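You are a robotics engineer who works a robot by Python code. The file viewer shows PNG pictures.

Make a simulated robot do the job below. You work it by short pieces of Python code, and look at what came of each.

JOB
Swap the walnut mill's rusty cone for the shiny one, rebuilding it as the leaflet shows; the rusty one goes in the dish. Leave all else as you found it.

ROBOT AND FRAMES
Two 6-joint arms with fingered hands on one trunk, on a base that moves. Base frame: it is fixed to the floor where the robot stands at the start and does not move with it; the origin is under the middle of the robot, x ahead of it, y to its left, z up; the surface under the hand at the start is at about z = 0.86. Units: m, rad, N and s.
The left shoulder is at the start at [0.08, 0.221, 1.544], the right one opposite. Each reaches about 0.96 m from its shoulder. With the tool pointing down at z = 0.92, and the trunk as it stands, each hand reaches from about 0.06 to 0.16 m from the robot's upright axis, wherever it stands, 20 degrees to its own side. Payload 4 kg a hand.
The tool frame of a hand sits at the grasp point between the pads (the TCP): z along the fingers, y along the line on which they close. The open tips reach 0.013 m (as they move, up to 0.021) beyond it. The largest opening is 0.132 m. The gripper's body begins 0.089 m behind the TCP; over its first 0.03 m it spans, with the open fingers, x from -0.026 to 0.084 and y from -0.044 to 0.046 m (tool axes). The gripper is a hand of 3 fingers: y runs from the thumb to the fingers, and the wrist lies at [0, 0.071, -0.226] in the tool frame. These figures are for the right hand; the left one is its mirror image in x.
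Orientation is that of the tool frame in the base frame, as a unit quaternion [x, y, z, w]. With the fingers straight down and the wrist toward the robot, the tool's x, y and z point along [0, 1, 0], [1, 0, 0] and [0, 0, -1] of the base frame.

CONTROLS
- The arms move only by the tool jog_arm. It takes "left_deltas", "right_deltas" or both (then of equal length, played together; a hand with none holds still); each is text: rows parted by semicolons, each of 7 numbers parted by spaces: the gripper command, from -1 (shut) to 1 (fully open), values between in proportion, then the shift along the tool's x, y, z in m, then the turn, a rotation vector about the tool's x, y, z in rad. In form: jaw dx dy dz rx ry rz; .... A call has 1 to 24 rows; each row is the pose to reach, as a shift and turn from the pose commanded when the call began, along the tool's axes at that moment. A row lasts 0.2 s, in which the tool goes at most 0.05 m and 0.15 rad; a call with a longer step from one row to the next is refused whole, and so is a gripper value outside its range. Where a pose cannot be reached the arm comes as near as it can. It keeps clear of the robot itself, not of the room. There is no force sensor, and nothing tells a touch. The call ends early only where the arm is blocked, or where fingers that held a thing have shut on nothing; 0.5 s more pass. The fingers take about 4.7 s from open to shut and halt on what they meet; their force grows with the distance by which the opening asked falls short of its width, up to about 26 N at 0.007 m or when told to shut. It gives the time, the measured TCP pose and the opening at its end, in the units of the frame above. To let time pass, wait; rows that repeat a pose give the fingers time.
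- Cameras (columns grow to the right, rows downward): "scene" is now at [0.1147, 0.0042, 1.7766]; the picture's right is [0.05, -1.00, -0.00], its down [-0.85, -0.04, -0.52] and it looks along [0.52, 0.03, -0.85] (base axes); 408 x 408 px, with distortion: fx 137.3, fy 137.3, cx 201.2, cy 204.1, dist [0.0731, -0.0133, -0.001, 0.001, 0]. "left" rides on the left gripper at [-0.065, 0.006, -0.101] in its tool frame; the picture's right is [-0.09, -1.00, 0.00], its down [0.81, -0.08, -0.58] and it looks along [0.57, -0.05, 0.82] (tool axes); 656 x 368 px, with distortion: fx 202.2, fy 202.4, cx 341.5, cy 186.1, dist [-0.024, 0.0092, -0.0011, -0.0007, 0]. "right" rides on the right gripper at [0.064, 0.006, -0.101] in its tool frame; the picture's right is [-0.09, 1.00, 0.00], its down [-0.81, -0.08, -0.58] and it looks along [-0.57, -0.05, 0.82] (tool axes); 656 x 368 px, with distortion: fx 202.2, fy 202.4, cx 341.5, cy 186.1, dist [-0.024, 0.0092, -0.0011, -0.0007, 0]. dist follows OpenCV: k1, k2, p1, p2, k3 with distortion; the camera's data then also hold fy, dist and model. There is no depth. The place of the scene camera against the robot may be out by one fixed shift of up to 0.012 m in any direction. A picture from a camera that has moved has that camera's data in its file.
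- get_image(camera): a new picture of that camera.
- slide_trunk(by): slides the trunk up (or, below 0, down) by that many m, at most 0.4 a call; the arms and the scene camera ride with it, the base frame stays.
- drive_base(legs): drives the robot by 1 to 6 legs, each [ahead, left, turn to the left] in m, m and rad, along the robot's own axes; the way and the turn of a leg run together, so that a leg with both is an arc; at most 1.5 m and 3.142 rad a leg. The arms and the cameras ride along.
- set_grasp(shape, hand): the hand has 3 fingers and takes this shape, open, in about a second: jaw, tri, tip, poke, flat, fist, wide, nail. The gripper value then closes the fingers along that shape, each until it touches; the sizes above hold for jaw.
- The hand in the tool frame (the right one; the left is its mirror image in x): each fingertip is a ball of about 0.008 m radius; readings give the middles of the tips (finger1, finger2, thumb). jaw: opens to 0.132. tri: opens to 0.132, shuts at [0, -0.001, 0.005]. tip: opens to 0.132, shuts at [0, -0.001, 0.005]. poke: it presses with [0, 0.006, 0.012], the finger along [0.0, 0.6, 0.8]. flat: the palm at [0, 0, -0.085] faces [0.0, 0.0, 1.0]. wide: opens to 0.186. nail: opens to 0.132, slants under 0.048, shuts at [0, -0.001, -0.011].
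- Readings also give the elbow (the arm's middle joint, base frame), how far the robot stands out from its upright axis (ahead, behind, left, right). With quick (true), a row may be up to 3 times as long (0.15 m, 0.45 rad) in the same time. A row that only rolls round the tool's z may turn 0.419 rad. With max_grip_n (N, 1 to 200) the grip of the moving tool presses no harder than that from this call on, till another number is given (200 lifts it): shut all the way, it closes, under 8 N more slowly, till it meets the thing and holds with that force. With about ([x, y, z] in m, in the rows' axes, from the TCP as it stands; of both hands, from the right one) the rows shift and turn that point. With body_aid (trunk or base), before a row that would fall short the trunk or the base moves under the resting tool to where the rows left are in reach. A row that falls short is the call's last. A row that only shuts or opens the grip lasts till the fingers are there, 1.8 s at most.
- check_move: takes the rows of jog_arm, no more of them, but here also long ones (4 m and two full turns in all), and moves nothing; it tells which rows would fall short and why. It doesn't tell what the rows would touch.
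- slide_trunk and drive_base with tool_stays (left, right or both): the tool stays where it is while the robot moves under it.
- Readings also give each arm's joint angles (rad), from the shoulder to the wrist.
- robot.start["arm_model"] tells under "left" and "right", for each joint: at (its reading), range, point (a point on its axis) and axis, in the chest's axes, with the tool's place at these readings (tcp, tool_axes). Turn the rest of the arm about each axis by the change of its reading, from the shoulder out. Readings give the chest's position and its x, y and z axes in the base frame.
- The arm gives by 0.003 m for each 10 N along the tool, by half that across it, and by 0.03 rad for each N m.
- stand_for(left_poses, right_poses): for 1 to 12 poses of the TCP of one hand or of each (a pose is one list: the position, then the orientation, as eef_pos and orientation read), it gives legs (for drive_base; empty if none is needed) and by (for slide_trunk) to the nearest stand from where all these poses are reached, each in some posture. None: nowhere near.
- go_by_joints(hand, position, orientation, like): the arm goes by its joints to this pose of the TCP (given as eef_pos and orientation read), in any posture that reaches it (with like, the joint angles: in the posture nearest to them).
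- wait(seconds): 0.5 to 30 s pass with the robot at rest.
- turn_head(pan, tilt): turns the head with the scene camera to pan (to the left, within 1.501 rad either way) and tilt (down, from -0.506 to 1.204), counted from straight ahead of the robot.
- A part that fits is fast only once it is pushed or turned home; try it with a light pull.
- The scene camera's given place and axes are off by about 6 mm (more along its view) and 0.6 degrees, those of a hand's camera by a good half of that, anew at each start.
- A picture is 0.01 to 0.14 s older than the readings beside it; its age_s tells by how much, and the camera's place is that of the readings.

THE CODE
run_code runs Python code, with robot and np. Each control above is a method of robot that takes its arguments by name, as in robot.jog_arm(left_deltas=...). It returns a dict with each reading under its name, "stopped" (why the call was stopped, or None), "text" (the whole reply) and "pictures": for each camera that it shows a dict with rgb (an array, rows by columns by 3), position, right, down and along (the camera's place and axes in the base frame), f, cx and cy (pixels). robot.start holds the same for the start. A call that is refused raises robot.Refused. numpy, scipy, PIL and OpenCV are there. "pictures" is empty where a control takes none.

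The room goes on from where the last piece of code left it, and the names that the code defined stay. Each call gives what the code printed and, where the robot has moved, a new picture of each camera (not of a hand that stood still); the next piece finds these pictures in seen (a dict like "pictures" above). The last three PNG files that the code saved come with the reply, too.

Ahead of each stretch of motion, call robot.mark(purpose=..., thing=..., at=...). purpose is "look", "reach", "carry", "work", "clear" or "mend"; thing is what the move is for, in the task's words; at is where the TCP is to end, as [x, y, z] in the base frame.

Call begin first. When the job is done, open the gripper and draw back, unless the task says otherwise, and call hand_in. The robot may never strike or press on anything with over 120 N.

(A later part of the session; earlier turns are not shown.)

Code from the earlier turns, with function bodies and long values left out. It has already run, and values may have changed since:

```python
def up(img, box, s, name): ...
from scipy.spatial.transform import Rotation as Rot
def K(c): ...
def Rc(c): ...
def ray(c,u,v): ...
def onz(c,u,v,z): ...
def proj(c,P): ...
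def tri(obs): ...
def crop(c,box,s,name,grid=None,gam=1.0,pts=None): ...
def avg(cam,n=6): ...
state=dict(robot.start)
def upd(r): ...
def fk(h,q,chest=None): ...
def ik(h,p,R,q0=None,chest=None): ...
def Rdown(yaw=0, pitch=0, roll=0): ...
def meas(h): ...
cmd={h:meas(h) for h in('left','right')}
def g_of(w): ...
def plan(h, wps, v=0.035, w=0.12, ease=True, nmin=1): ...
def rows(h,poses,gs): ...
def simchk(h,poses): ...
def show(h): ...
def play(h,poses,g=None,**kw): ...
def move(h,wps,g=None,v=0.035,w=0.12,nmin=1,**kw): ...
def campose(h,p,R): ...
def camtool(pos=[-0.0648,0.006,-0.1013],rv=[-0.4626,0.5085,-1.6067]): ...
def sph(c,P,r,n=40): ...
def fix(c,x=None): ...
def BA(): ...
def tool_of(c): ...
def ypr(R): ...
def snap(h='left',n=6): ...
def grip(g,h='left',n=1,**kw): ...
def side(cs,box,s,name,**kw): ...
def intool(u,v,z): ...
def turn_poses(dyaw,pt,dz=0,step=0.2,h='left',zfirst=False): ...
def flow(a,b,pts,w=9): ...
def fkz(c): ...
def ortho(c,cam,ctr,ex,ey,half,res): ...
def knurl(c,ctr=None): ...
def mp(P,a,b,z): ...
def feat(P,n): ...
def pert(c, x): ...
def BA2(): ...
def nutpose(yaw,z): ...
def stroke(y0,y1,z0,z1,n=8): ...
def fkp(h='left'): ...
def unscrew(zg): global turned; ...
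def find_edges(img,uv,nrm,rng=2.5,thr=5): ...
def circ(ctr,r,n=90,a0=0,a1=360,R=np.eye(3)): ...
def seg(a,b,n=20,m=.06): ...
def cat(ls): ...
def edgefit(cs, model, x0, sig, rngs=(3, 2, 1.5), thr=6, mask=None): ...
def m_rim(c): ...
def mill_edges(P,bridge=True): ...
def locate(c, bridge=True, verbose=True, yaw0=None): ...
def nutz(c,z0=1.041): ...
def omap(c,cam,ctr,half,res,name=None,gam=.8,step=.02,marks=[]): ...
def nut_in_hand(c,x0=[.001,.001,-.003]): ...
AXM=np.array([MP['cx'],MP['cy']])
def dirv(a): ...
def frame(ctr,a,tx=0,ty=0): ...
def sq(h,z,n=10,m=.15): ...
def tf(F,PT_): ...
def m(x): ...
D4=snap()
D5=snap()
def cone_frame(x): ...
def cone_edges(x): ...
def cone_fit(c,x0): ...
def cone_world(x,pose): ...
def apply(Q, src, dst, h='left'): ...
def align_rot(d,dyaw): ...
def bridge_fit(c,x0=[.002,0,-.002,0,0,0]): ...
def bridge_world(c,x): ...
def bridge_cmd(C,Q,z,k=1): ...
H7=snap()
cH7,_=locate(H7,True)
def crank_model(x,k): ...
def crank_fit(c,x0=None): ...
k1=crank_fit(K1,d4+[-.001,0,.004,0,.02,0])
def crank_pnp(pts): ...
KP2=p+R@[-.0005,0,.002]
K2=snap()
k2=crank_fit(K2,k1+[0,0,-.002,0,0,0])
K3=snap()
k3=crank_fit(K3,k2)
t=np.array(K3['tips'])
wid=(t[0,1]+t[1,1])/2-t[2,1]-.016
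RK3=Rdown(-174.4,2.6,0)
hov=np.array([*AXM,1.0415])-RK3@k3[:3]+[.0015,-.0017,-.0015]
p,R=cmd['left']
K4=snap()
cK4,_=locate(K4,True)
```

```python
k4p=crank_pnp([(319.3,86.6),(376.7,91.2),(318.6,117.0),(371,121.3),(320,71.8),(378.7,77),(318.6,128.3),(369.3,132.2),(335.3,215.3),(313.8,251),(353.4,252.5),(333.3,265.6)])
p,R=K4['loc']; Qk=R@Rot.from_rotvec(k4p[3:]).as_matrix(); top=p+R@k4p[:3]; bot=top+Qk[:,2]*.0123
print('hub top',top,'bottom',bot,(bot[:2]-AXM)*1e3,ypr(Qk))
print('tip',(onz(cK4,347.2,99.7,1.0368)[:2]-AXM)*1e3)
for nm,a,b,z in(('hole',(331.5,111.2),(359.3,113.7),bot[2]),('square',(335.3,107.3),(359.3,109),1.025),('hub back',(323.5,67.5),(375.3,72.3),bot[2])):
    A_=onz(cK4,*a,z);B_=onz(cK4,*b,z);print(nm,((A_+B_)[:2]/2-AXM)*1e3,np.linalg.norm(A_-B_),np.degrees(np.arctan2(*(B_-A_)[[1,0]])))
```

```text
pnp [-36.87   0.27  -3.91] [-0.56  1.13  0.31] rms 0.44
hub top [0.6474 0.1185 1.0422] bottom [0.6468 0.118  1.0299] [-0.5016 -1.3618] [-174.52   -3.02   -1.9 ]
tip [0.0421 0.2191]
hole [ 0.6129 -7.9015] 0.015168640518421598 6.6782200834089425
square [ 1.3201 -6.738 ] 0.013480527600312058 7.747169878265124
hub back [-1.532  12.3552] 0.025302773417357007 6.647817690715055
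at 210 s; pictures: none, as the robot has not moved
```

```python
p,R=cmd['left']; p=p+[.0004,.0005,0]
r=play('left',[(p+[0,0,-d],R) for d in(.001,.0025,.004,.0052,.0064,.0076,.0088)])
K5=snap(); cK5,_=locate(K5,True); print(state['chest axes'][2])
side([K4,K5],(300,55,390,275),5,'a.png',grid=10,gam=.8); crop(K5,(310,60,385,140),12,'b.png',grid=5,gam=.6)
```

```text
left t 211.8 pos [0.65   0.0817 1.0309] err mm [-3.1  0.5  3.5] rot err [-0.0005 -0.0001  0.0042] w 0.0116 stopped None
tool(cam) [0.6524 0.0814 1.0305] [-174.17   -2.55   -0.29] | cmd [0.6531 0.0812 1.0274] [-174.4    -2.59   -0.25] | meas [0.65   0.0817 1.0309] [-174.16   -2.58   -0.29] tips [[-0.0122, 0.013, 0.0045], [0.0123, 0.0116, 0.0051], [-0.0007, -0.0124, 0.0031]]
located [0.6516 0.0829 1.0304] [-174.17   -2.61   -0.31] mill yaw 7.00 res 0.13 e [-0.0008  0.0015 -0.0001 -0.0004  0.0011 -0.    ]
[0.0034, -0.0005, 1.0]
at 212 s; pictures: scene, left, a.png, b.png
```

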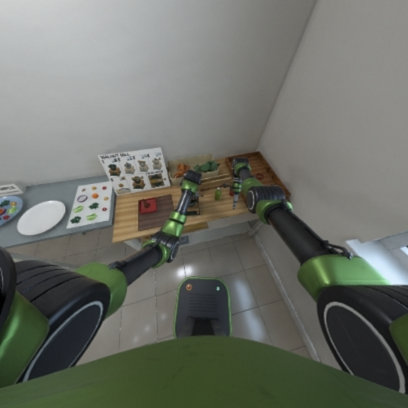

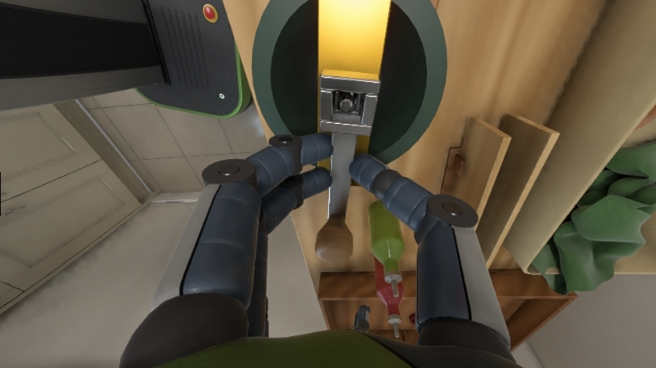

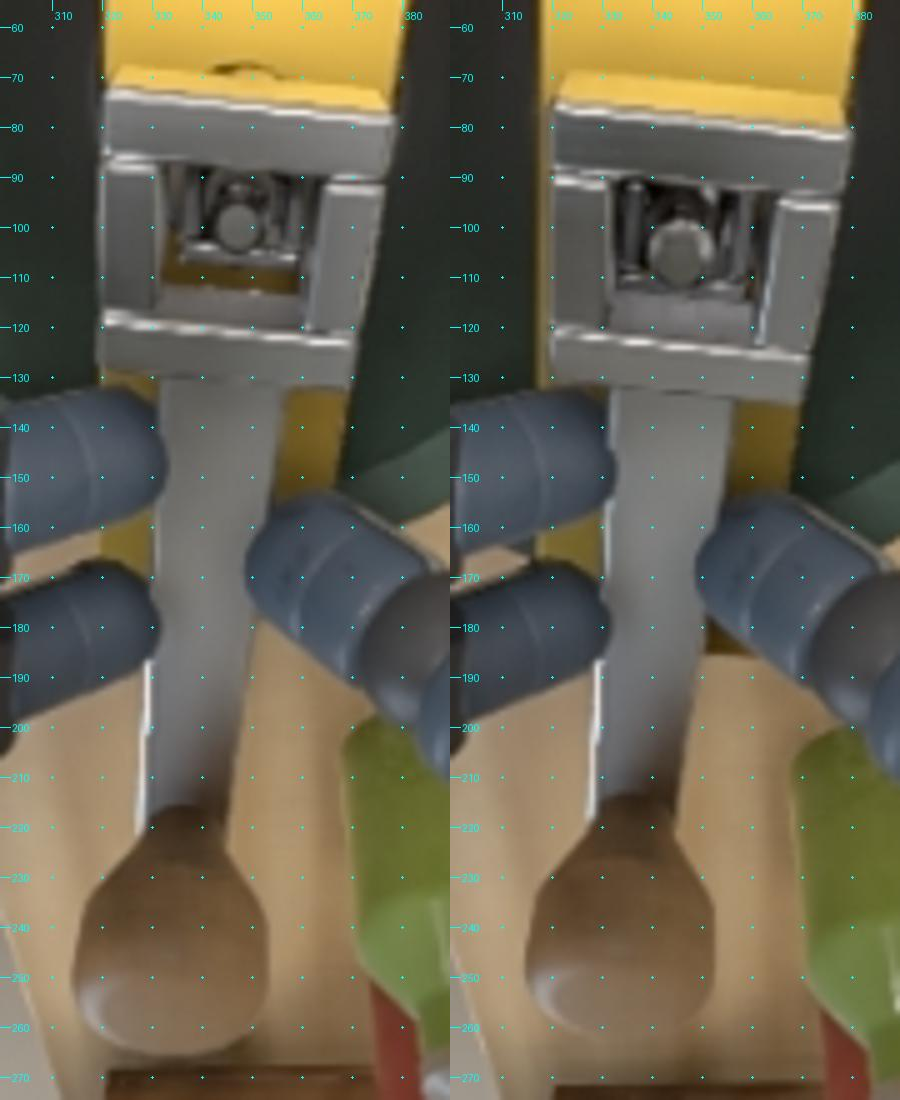

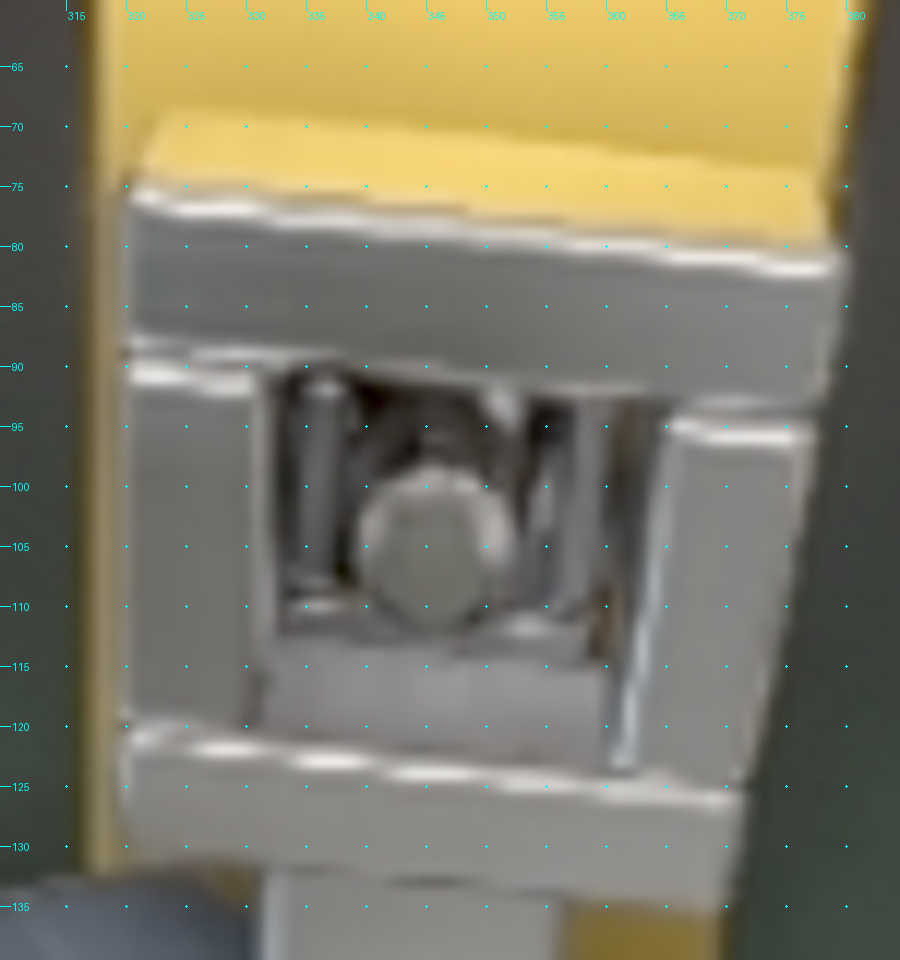

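```python
k5p=crank_pnp([(319.3,89.3),(377.7,94.2),(319,120),(371.7,124.8),(319.8,74.5),(380.3,80.3),(319.3,131.7),(370,135.4),(336,212.8),(314.2,248),(352.8,249),(333.3,262.2)])
p,R=cmd['left']; p=p+R@[.0008,.0004,0]
r=play('left',[(p+[0,0,.002],R),(p+[0,0,.0038],R),(p+[0,0,.0038],R)])
K6=snap(); cK6,_=locate(K6,True); print(state['chest axes'][2])
side([K4,K5,K6],(300,55,390,275),5,'a.png',grid=10,gam=.8); crop(K6,(310,60,385,140),12,'b.png',grid=5,gam=.6); crop(K6,(300,200,375,275),10,'c.png',grid=5,gam=.9)
```

```text
pnp [-36.08   0.01  -6.84] [ 0.05 -3.43  0.29] rms 0.29
left t 212.6 pos [0.6513 0.0801 1.0329] err mm [-1.4 -0.2  1.7] rot err [-0.0018 -0.0016  0.007 ] w 0.0117 stopped None
tool(cam) [0.6524 0.0815 1.0325] [-174.08   -2.54   -0.39] | cmd [0.6527 0.0803 1.0312] [-174.4    -2.59   -0.25] | meas [0.6513 0.0801 1.0329] [-174.     -2.49   -0.37] tips [[-0.0122, 0.013, 0.0045], [0.0123, 0.0116, 0.0051], [-0.0006, -0.0136, 0.0027]]
located [0.6521 0.0824 1.0332] [-174.09   -2.59   -0.41] mill yaw 7.04 res 0.11 e [-0.0004  0.0009  0.0007 -0.0004  0.001  -0.    ]
[0.0036, -0.0002, 1.0]
at 213 s; pictures: scene, left, a.png, b.png, c.png
```

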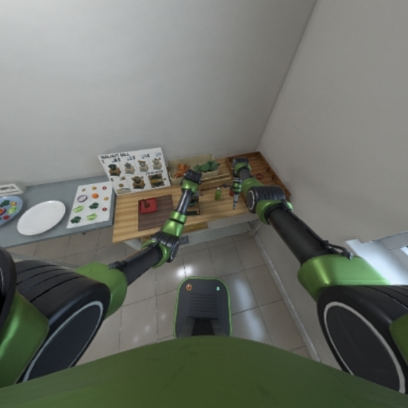

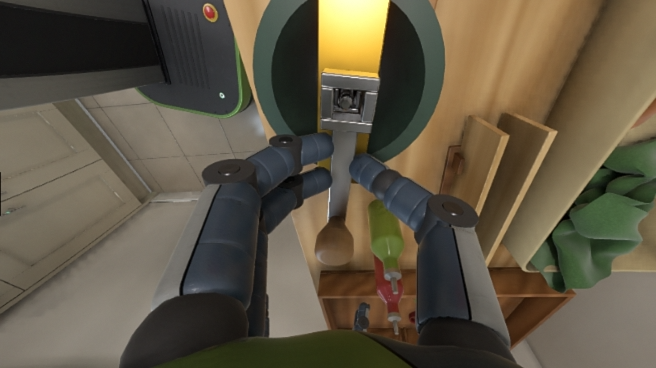

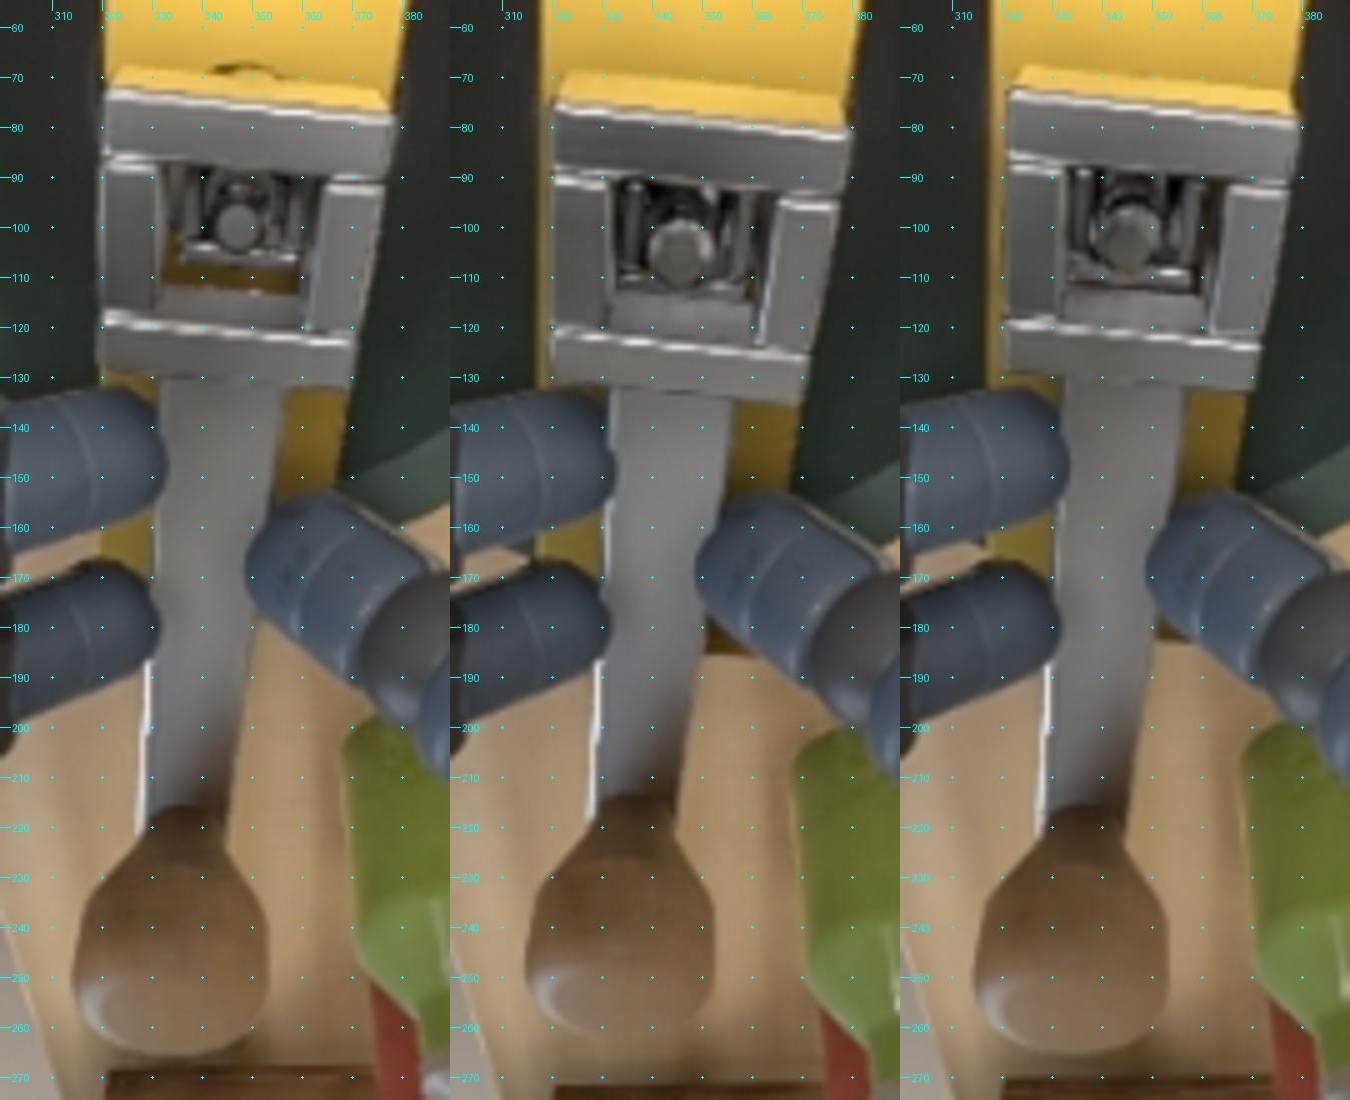

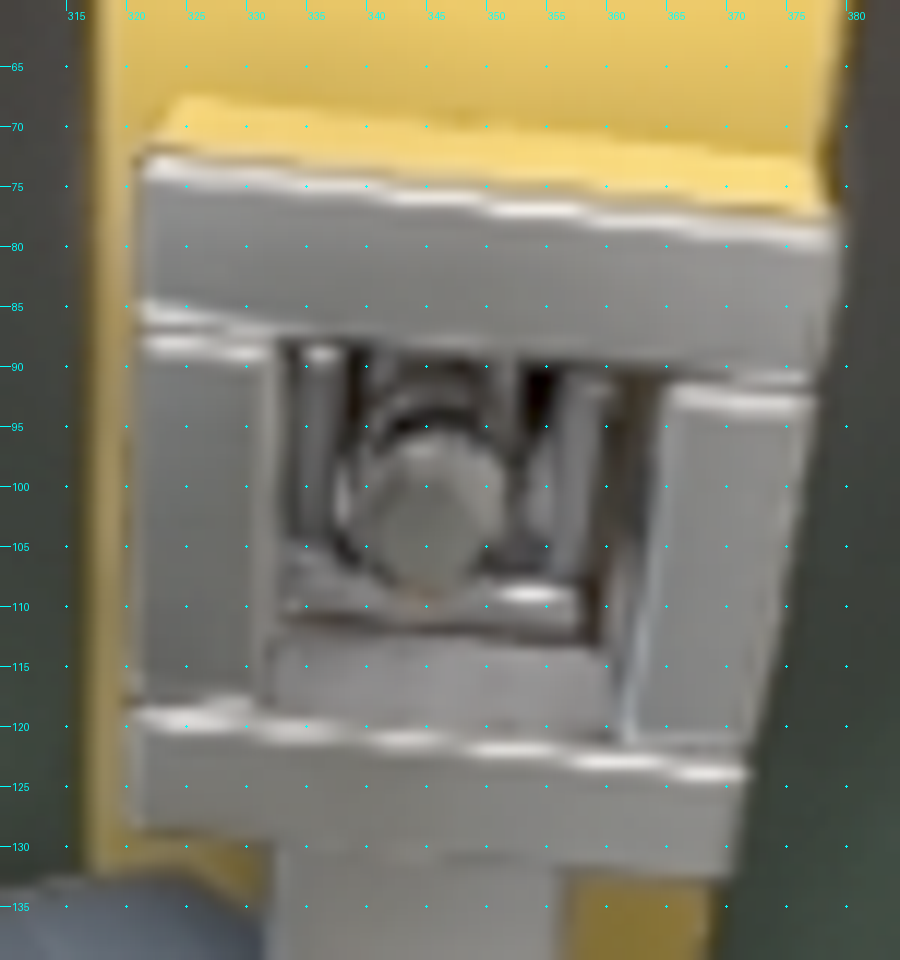

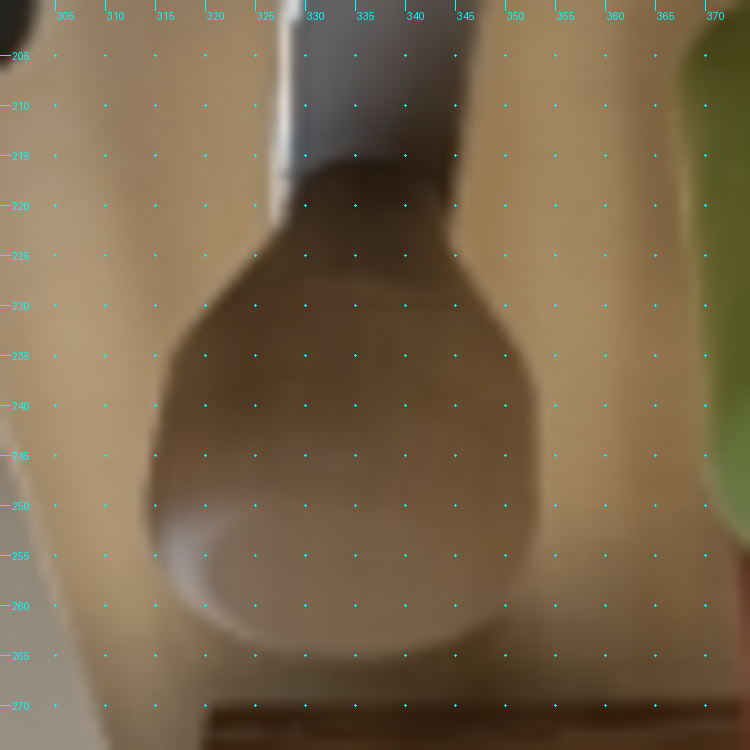

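```python
p,R=cmd['left']; p=p+R@[0,.0007,0]
r=play('left',[(p+[0,0,-d],R) for d in(0,.0005,.0012,.002,.003)])
K7=snap(); cK7,_=locate(K7,True); print(state['chest axes'][2])
side([K6,K7],(300,55,390,275),5,'a.png',grid=10,gam=.8); crop(K7,(310,60,385,140),12,'b.png',grid=5,gam=.6)
```

```text
left t 213.9 pos [0.6506 0.08   1.031 ] err mm [-1.4 -0.2  2.8] rot err [-0.0019 -0.0016  0.0042] w 0.0117 stopped None
tool(cam) [0.651  0.0825 1.0313] [-174.22   -2.45   -0.42] | cmd [0.652  0.0802 1.0282] [-174.4    -2.59   -0.25] | meas [0.6506 0.08   1.031 ] [-174.16   -2.5    -0.37] tips [[-0.012, 0.0124, 0.0046], [0.0123, 0.0116, 0.0051], [-0.0006, -0.0136, 0.0027]]
located [0.6504 0.0828 1.0318] [-174.25   -2.45   -1.09] mill yaw 6.90 res 0.12 e [-0.0007  0.0003  0.0005 -0.0118 -0.0001 -0.    ]
[0.0037, -0.0003, 1.0]
at 214 s; pictures: scene, a.png, b.png
```

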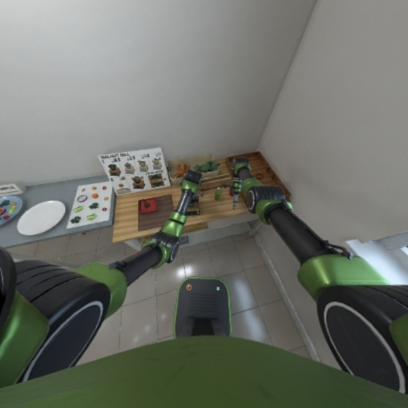

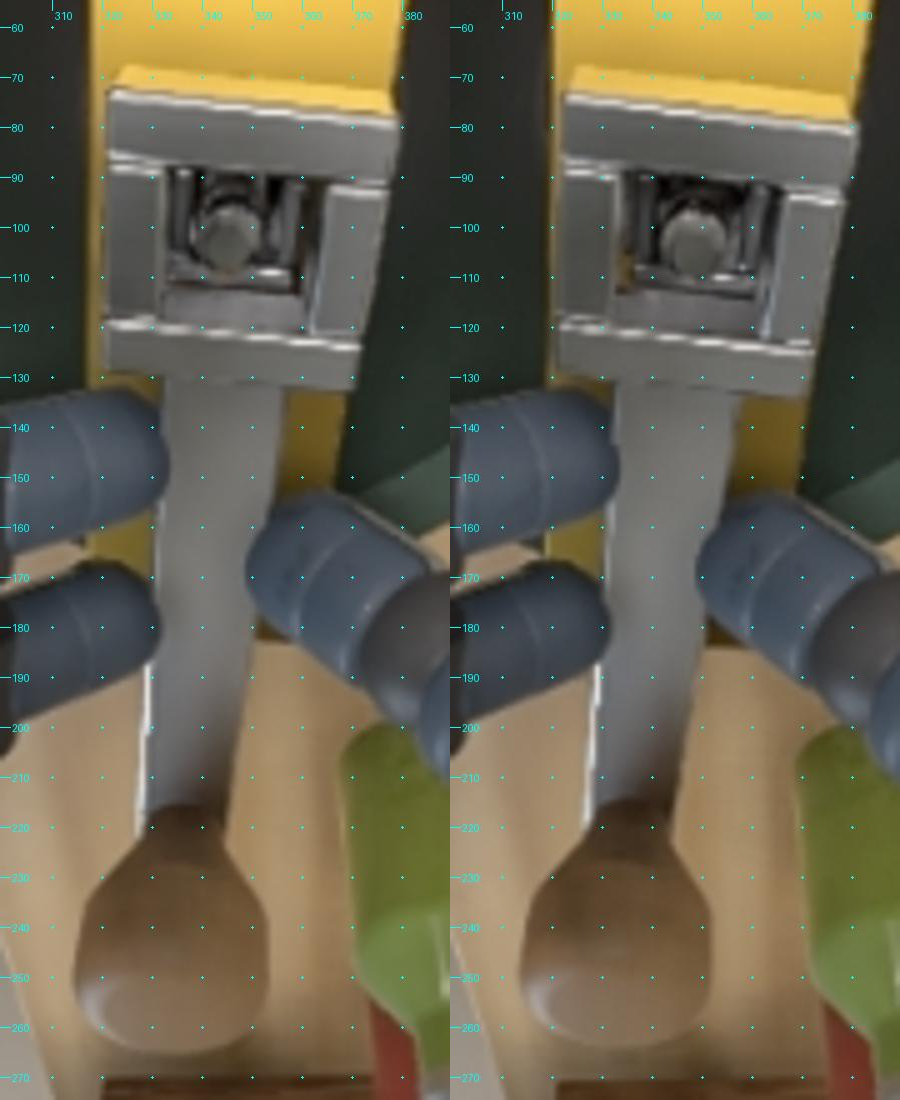

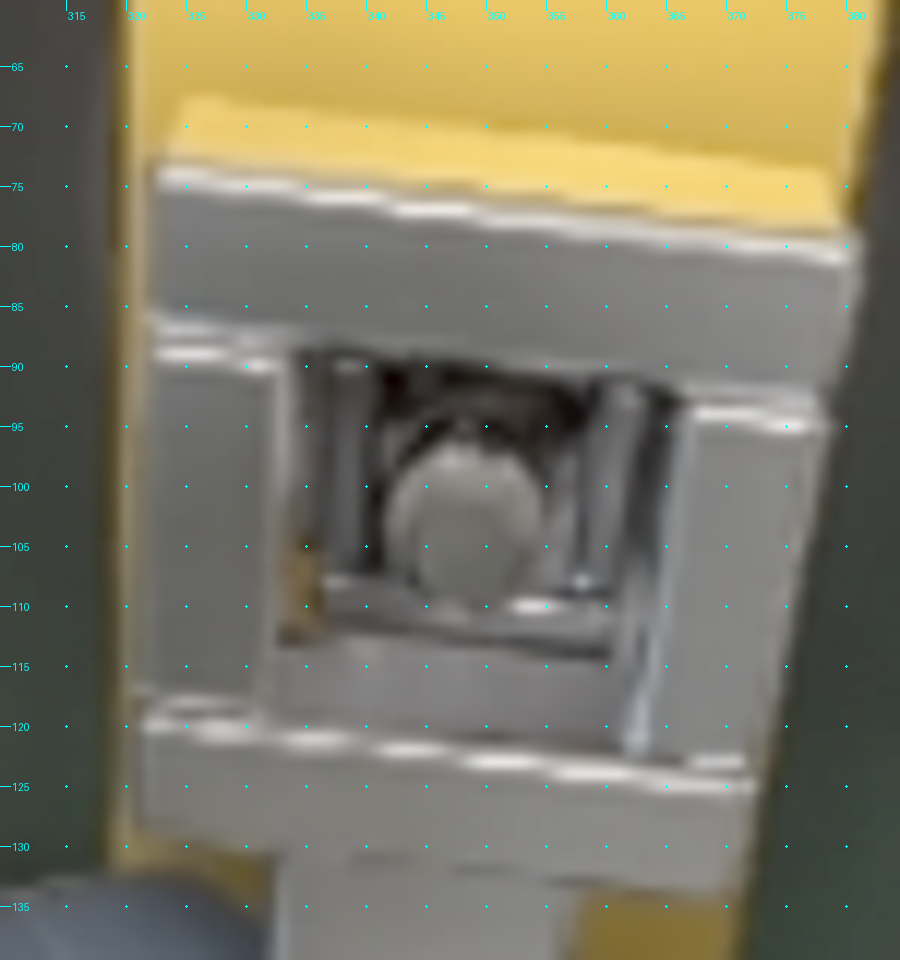

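```python
p,R=cmd['left']
r=play('left',[(p+R@[0,-s,0]+[0,0,-d],R) for s,d in((.0003,0),(.0006,.0003),(.0009,.0007),(.0009,.0012))])
K8=snap(); cK8,_=locate(K8,True); print(state['chest axes'][2])
side([K7,K8],(300,55,390,275),5,'a.png',grid=10,gam=.8); crop(K8,(310,60,385,140),12,'b.png',grid=5,gam=.6)
```

```text
left t 215.0 pos [0.6518 0.0803 1.029 ] err mm [-1.1 -0.   2. ] rot err [-0.0005 -0.0001  0.0042] w 0.0121 stopped None
tool(cam) [0.6516 0.0818 1.0299] [-174.23   -2.62   -0.4 ] | cmd [0.6529 0.0803 1.027 ] [-174.4    -2.59   -0.25] | meas [0.6518 0.0803 1.029 ] [-174.16   -2.58   -0.29] tips [[-0.012, 0.0124, 0.0046], [0.0123, 0.0116, 0.0051], [-0.0006, -0.0136, 0.0027]]
located [0.6508 0.0825 1.0293] [-174.23   -2.63   -0.41] mill yaw 7.06 res 0.11 e [-0.0008  0.0007 -0.0006 -0.0001  0.0002 -0.    ]
[0.0037, -0.0002, 1.0]
at 215 s; pictures: scene, a.png, b.png
```

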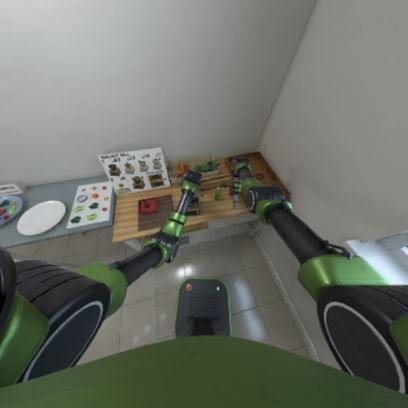

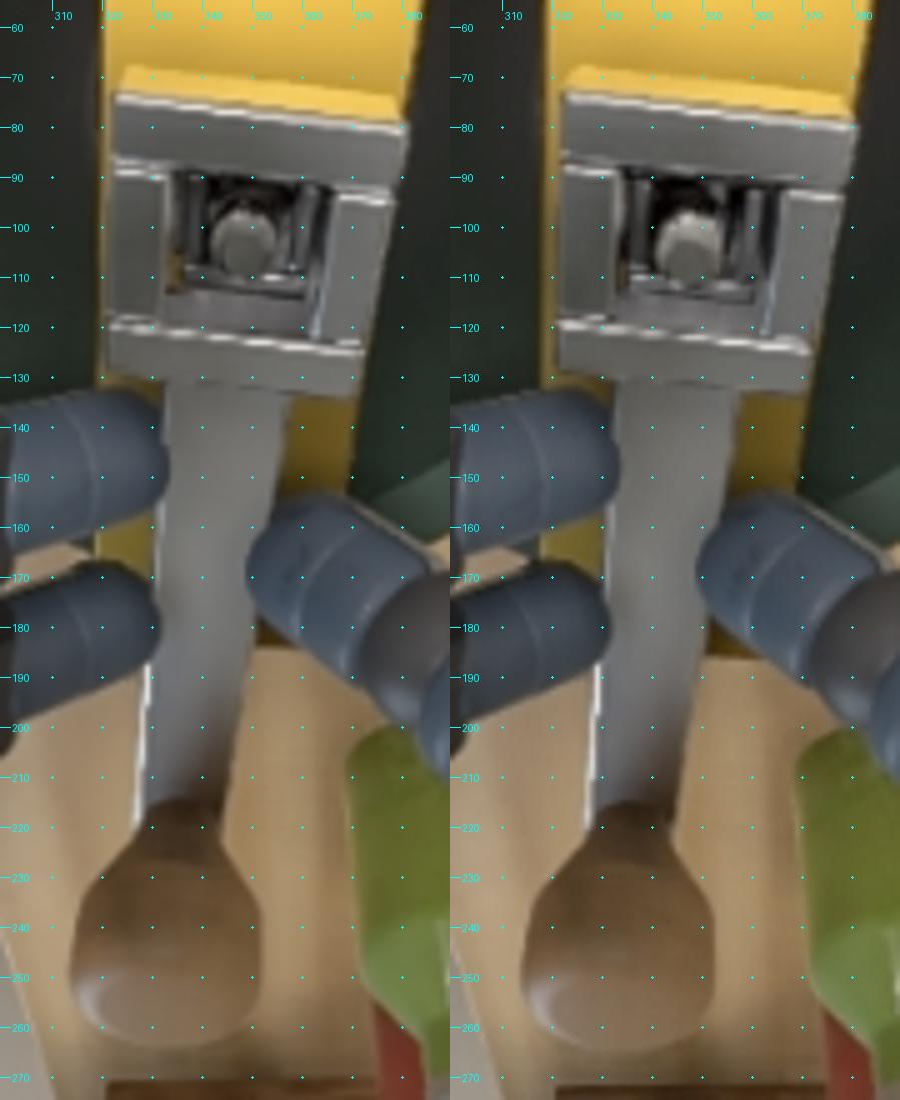

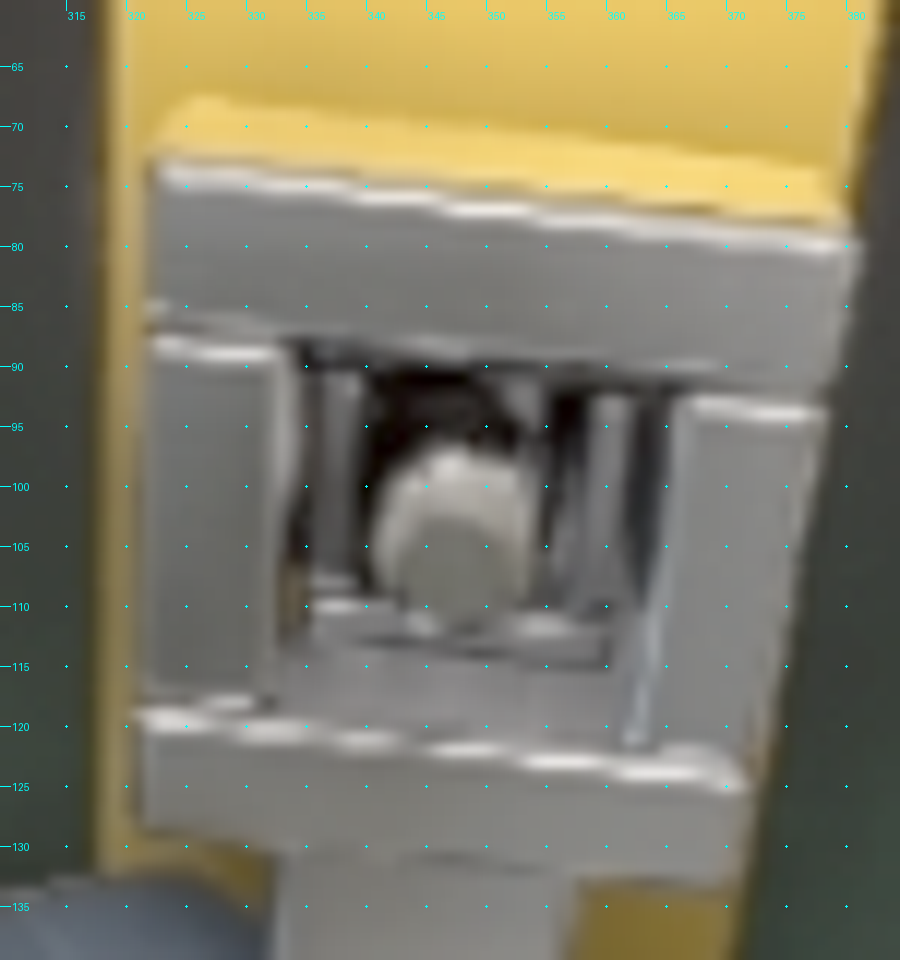

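```python
print(cmd['left'][0], ypr(cmd['left'][1]))
print({k:v for k,v in state.items() if k not in ('pictures','text')})
```

```text
[0.6529 0.0803 1.027 ] [-174.4    -2.59   -0.25]
{'stopped': None, 't': 215.0, 'left_eef_pos': [0.6518, 0.0803, 1.029], 'left_orientation': [0.742, -0.67, -0.015, 0.017], 'left_grip_width': 0.0121, 'left_shape': 'jaw', 'left_fingertips': [[-0.012, 0.0124, 0.0046], [0.0123, 0.0116, 0.0051], [-0.0006, -0.0136, 0.0027]], 'left_joint angles': [-0.281, 0.414, 0.0, 1.396, -0.244, -1.199, -2.742], 'left_elbow': [0.2587, 0.1688, 1.2116], 'right_eef_pos': [0.6594, -0.1769, 1.0028], 'right_orientation': [0.707, 0.707, -0.002, -0.002], 'right_grip_width': 0.1317, 'right_shape': 'jaw', 'right_fingertips': [[0.0122, 0.0733, 0.0048], [-0.0117, 0.0739, 0.0046], [-0.0003, -0.0756, 0.0043]], 'right_joint angles': [-0.068, 0.946, 0.0, 0.37, 0.049, -2.012, 0.073], 'right_elbow': [0.4044, -0.1993, 1.356], 'trunk travel left (down, up)': [-0.796, 0.044], 'robot x, y, heading': [0.0002, -0.0016, 0.005], 'stands out': [0.788, 0.29, 0.309, 0.298], 'chest position': [0.0059, -0.0016, 1.5444], 'chest axes': [[1.0, 0.0, -0.0037], [0.0, 1.0, 0.0002], [0.0037, -0.0002, 1.0]], 'head pan, tilt': [0.051, 1.018], 'arm_model': {'left': {'at': [-0.00017, 0.63862, 0.0, 0.99152, -0.00035, -1.82561, -0.00122], 'range': [[-1.8675, 1.8675], [-1.15192, 2.16421], [0.0, 0.0], [0.03491, 2.56563], [-2.86234, 2.86234], [-2.00713, 2.00713], [-3.00197, 3.00197]], 'point': [[0.0736, 0.2206, 0.1041], [0.074, 0.2206, 0.0005], [0.1414, 0.2206, -0.0896], [0.3291, 0.2206, -0.277], [0.4407, 0.2206, -0.308], [0.6728, 0.2206, -0.2933], [0.6595, 0.2206, -0.362]], 'axis': [[-0.0039, -0.0001, 1.0], [-0.0001, -1.0, -0.0001], [0.0, 0.0, 0.0], [-0.0001, -1.0, -0.0001], [-0.998, 0.0001, -0.0633], [-0.0001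, -1.0, -0.0005], [0.1903, -0.0006, 0.9817]], 'slides': [False, False, False, False, False, False, False], 'tcp': [0.7205, 0.2206, -0.5248], 'tool_axes': [[0.0013, 1.0, 0.0003], [0.8744, -0.0013, 0.4852], [0.4852, -0.0003, -0.8744]]}, 'right': {'at': [-0.06824, 0.93532, 0.0, 0.39252, 0.04852, -2.02214, 0.07365], 'range': [[-1.8675, 1.8675], [-1.15192, 2.16421], [0.0, 0.0], [0.03491, 2.56563], [-2.86234, 2.86234], [-2.00713, 2.00713], [-3.00197, 3.00197]], 'point': [[0.0736, -0.221, 0.104], [0.074, -0.221, 0.0004], [0.1646, -0.2148, -0.066], [0.3983, -0.1989, -0.1904], [0.4954, -0.1922, -0.2532], [0.7208, -0.1768, -0.3083], [0.6762, -0.1768, -0.3622]], 'axis': [[0.0039, 0.0001, -1.0], [0.0682, -0.9977, 0.0001], [0.0, 0.0, 0.0], [0.0682, -0.9977, 0.0001], [0.9693, 0.0662, -0.2368], [0.0567, -0.9973, -0.0471], [-0.6381, 0.0001, -0.7699]], 'slides': [False, False, False, False, False, False, False], 'tcp': [0.6515, -0.1768, -0.5343], 'tool_axes': [[0.0, 1.0, 0.0001], [1.0, 0.0, 0.006], [0.006, 0.0001, -1.0]]}}, "left joints allow a turn about the tool's z of": [0.175, -2.269]}
at 215 s; pictures: none, as the robot has not moved
```

```python
side([K8,D5],(280,50,420,190),6,'/tmp/a.png',gam=0.8)
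crop(K8,(0,0,656,368),2,'/tmp/b.png')
print(D5['cmd'][0],ypr(D5['cmd'][1]),D5['meas'][0], D5.get('loc'))
print(D4['cmd'][0],ypr(D4['cmd'][1]),D4['meas'][0], D4.get('loc'))
```

```text
[0.6847 0.1255 1.0203] [-80.   0.   0.] [0.6829 0.1258 1.0215] (array([0.6834, 0.1265, 1.0214]), array([[ 0.9852,  0.1714,  0.0055],
       [ 0.1713, -0.9852,  0.0076],
       [ 0.0067, -0.0065, -1.    ]]))
[0.6847 0.125  1.019 ] [-80.   0.   0.] [0.6842 0.1244 1.0205] (array([0.6834, 0.1263, 1.021 ]), array([[ 0.9852,  0.1716,  0.0068],
       [ 0.1715, -0.9852,  0.0028],
       [ 0.0072, -0.0016, -1.    ]]))
at 215 s; pictures: a.png, b.png
```

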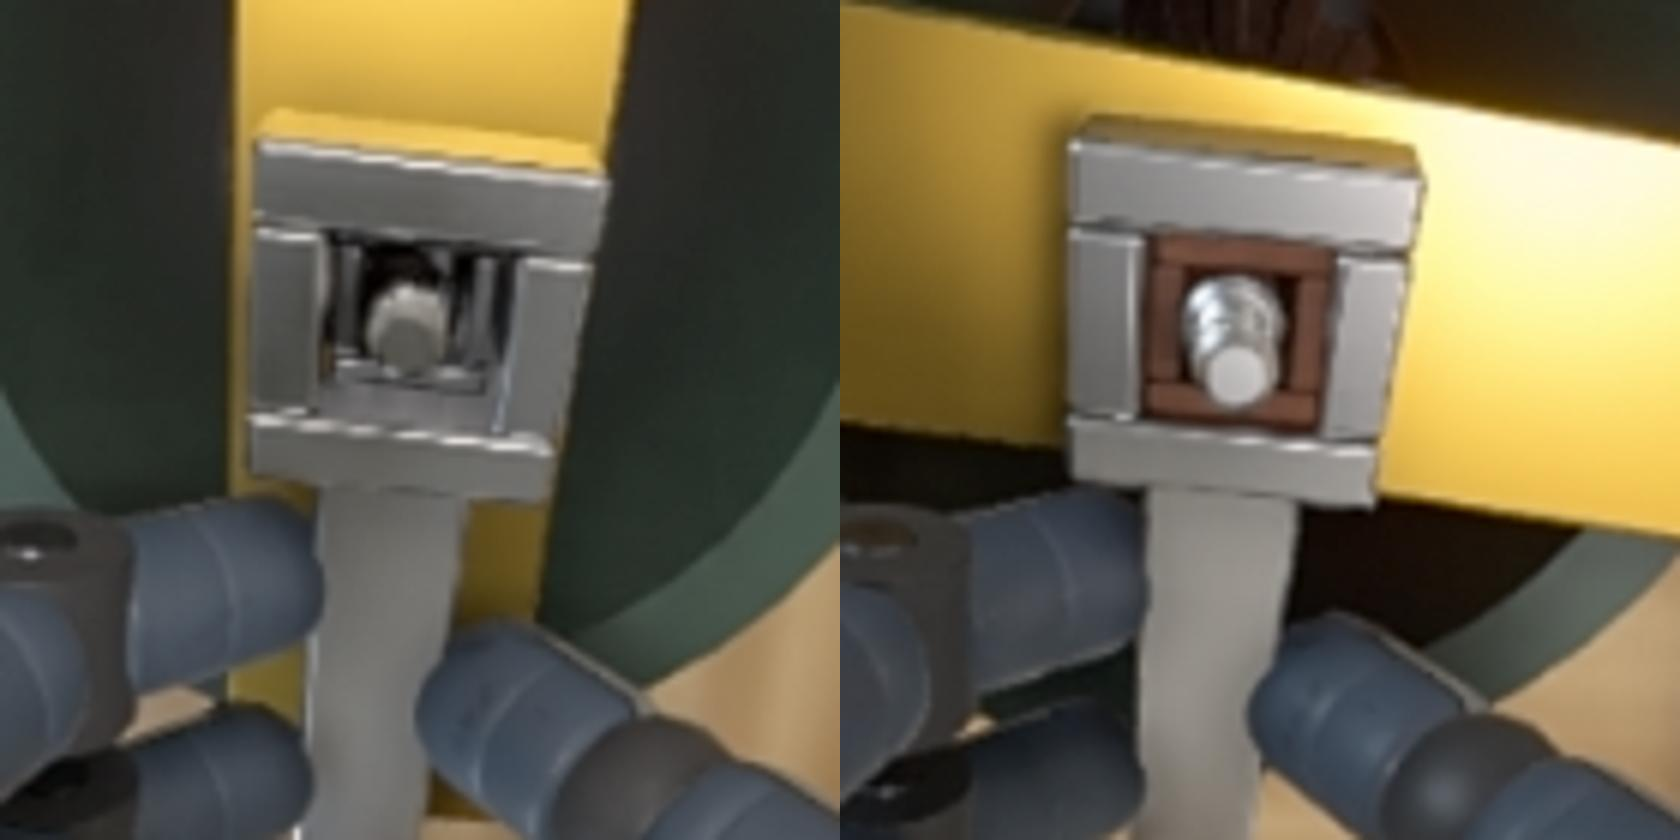

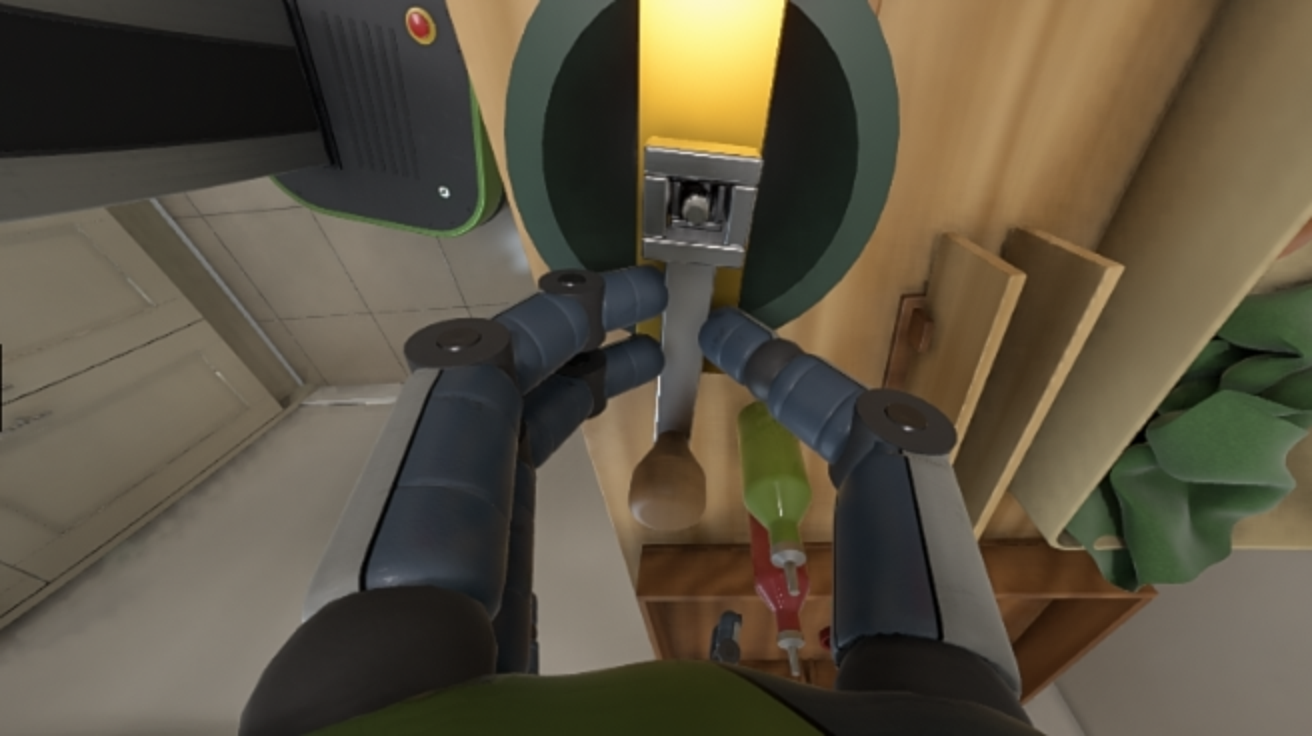

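```python
p,R=cmd['left']
robot.mark(purpose='carry',thing='crank of the walnut mill',at=[0.6532,0.0803,1.0195])
play('left',[(p+np.array([0.0001,0,-0.0015]),R),(p+np.array([0.0002,0,-0.0035]),R),(p+np.array([0.0003,0,-0.005]),R)])
K9=snap(); locate(K9); print(state['chest axes'][2])
side([K8,K9],(280,50,420,190),6,'/tmp/a.png',gam=0.8,grid=10)
```

```text
left t 215.8 pos [0.6523 0.0807 1.0251] err mm [-0.9  0.4  3.1] rot err [-0.0005 -0.0001  0.0042] w 0.0121 stopped None
tool(cam) [0.6508 0.0815 1.0237] [-174.26   -2.62   -0.32] | cmd [0.6532 0.0803 1.022 ] [-174.4    -2.59   -0.25] | meas [0.6523 0.0807 1.0251] [-174.16   -2.58   -0.29] tips [[-0.012, 0.0124, 0.0046], [0.0123, 0.0116, 0.0051], [-0.0006, -0.0136, 0.0027]]
located [0.6511 0.0828 1.0253] [-174.28   -2.7    -0.67] mill yaw 6.90 res 0.14 e [ 0.0004  0.0014  0.0016 -0.0062  0.0013 -0.    ]
[0.0037, -0.0003, 1.0]
at 216 s; pictures: scene, left, a.png
```

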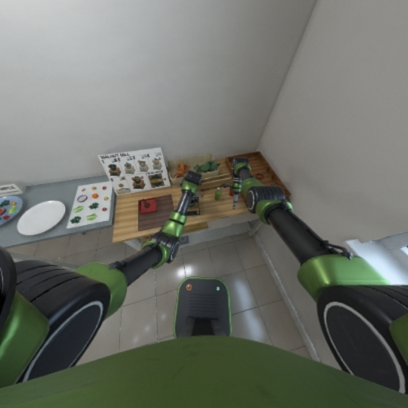

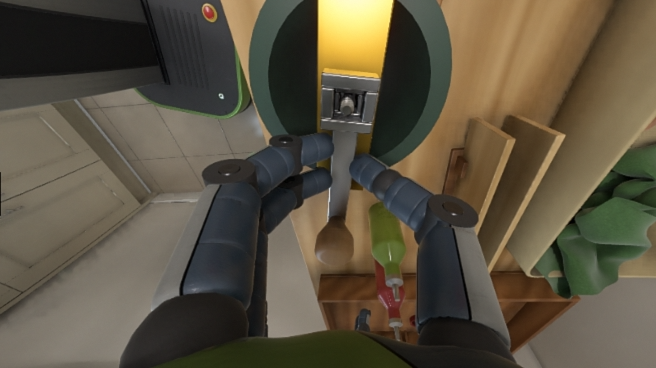

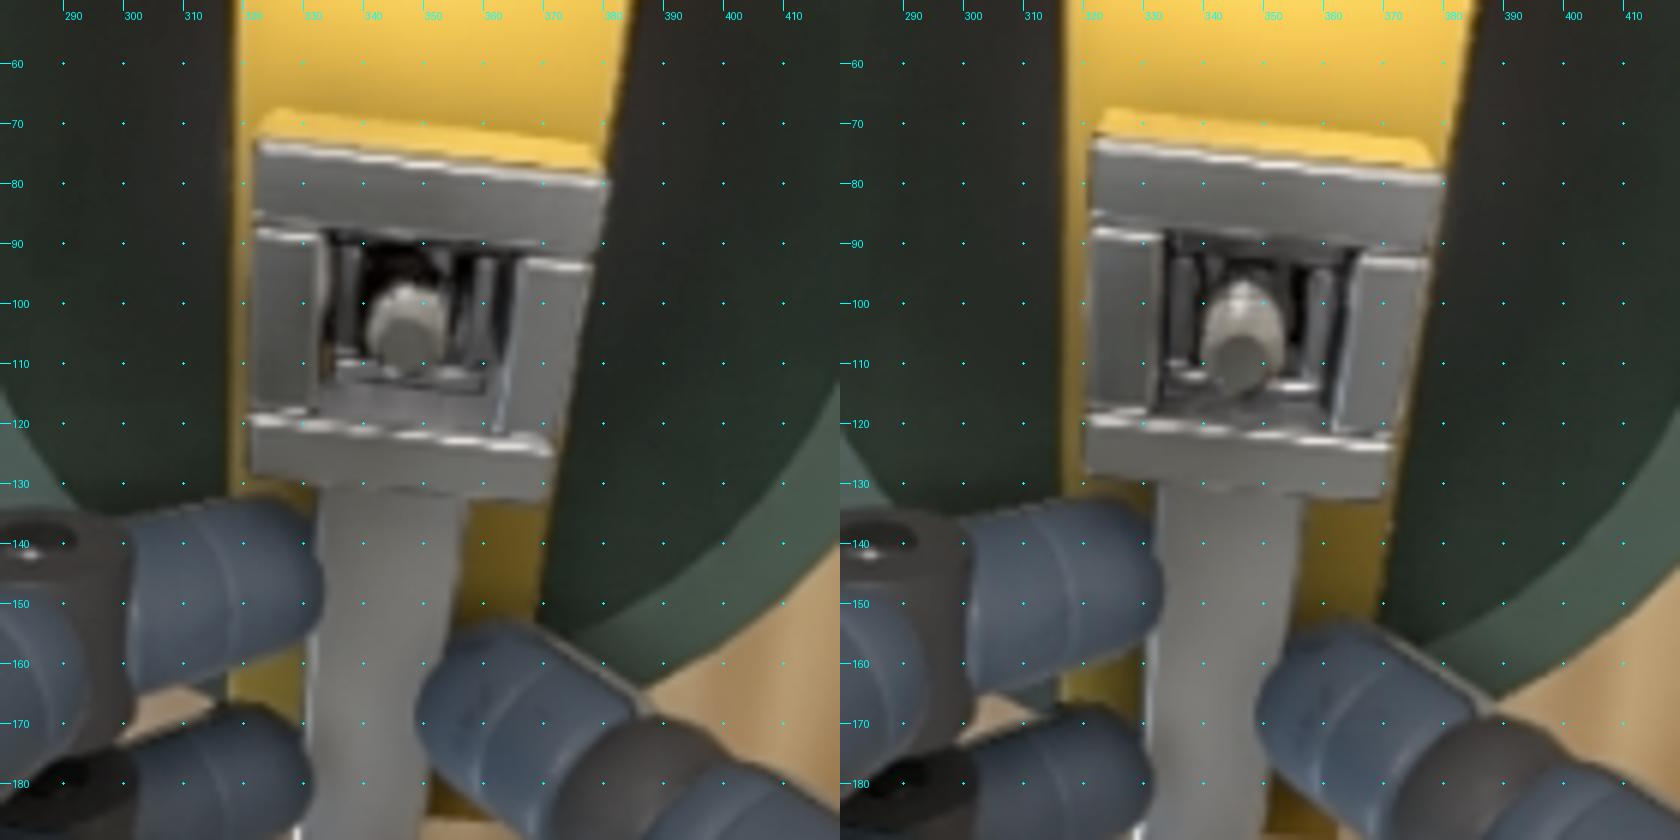

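```python
p,R=cmd['left']
robot.mark(purpose='carry',thing='crank of the walnut mill',at=[0.6532,0.0803,1.018])
play('left',[(p+np.array([0,0,-0.002]),R),(p+np.array([0,0,-0.004]),R)])
K10=snap(); locate(K10); print(state['chest axes'][2])
side([K10,D5],(280,50,420,190),6,'/tmp/a.png',gam=0.8,grid=10)
```

```text
left t 216.4 pos [0.6528 0.0799 1.0241] err mm [-0.4 -0.4  6.1] rot err [-0.0002 -0.0057  0.0042] w 0.0122 stopped None
tool(cam) [0.6515 0.0808 1.0237] [-174.26   -2.36   -0.42] | cmd [0.6532 0.0803 1.018 ] [-174.4    -2.59   -0.25] | meas [0.6528 0.0799 1.0241] [-174.16   -2.26   -0.28] tips [[-0.012, 0.0124, 0.0046], [0.0123, 0.0116, 0.0051], [0.0003, -0.0131, 0.0037]]
located [0.6516 0.0829 1.0238] [-174.28   -2.39   -0.93] mill yaw 6.60 res 0.14 e [ 0.0001  0.0021  0.     -0.0089  0.0005 -0.    ]
[0.0031, -0.0001, 1.0]
at 216 s; pictures: scene, a.png
```

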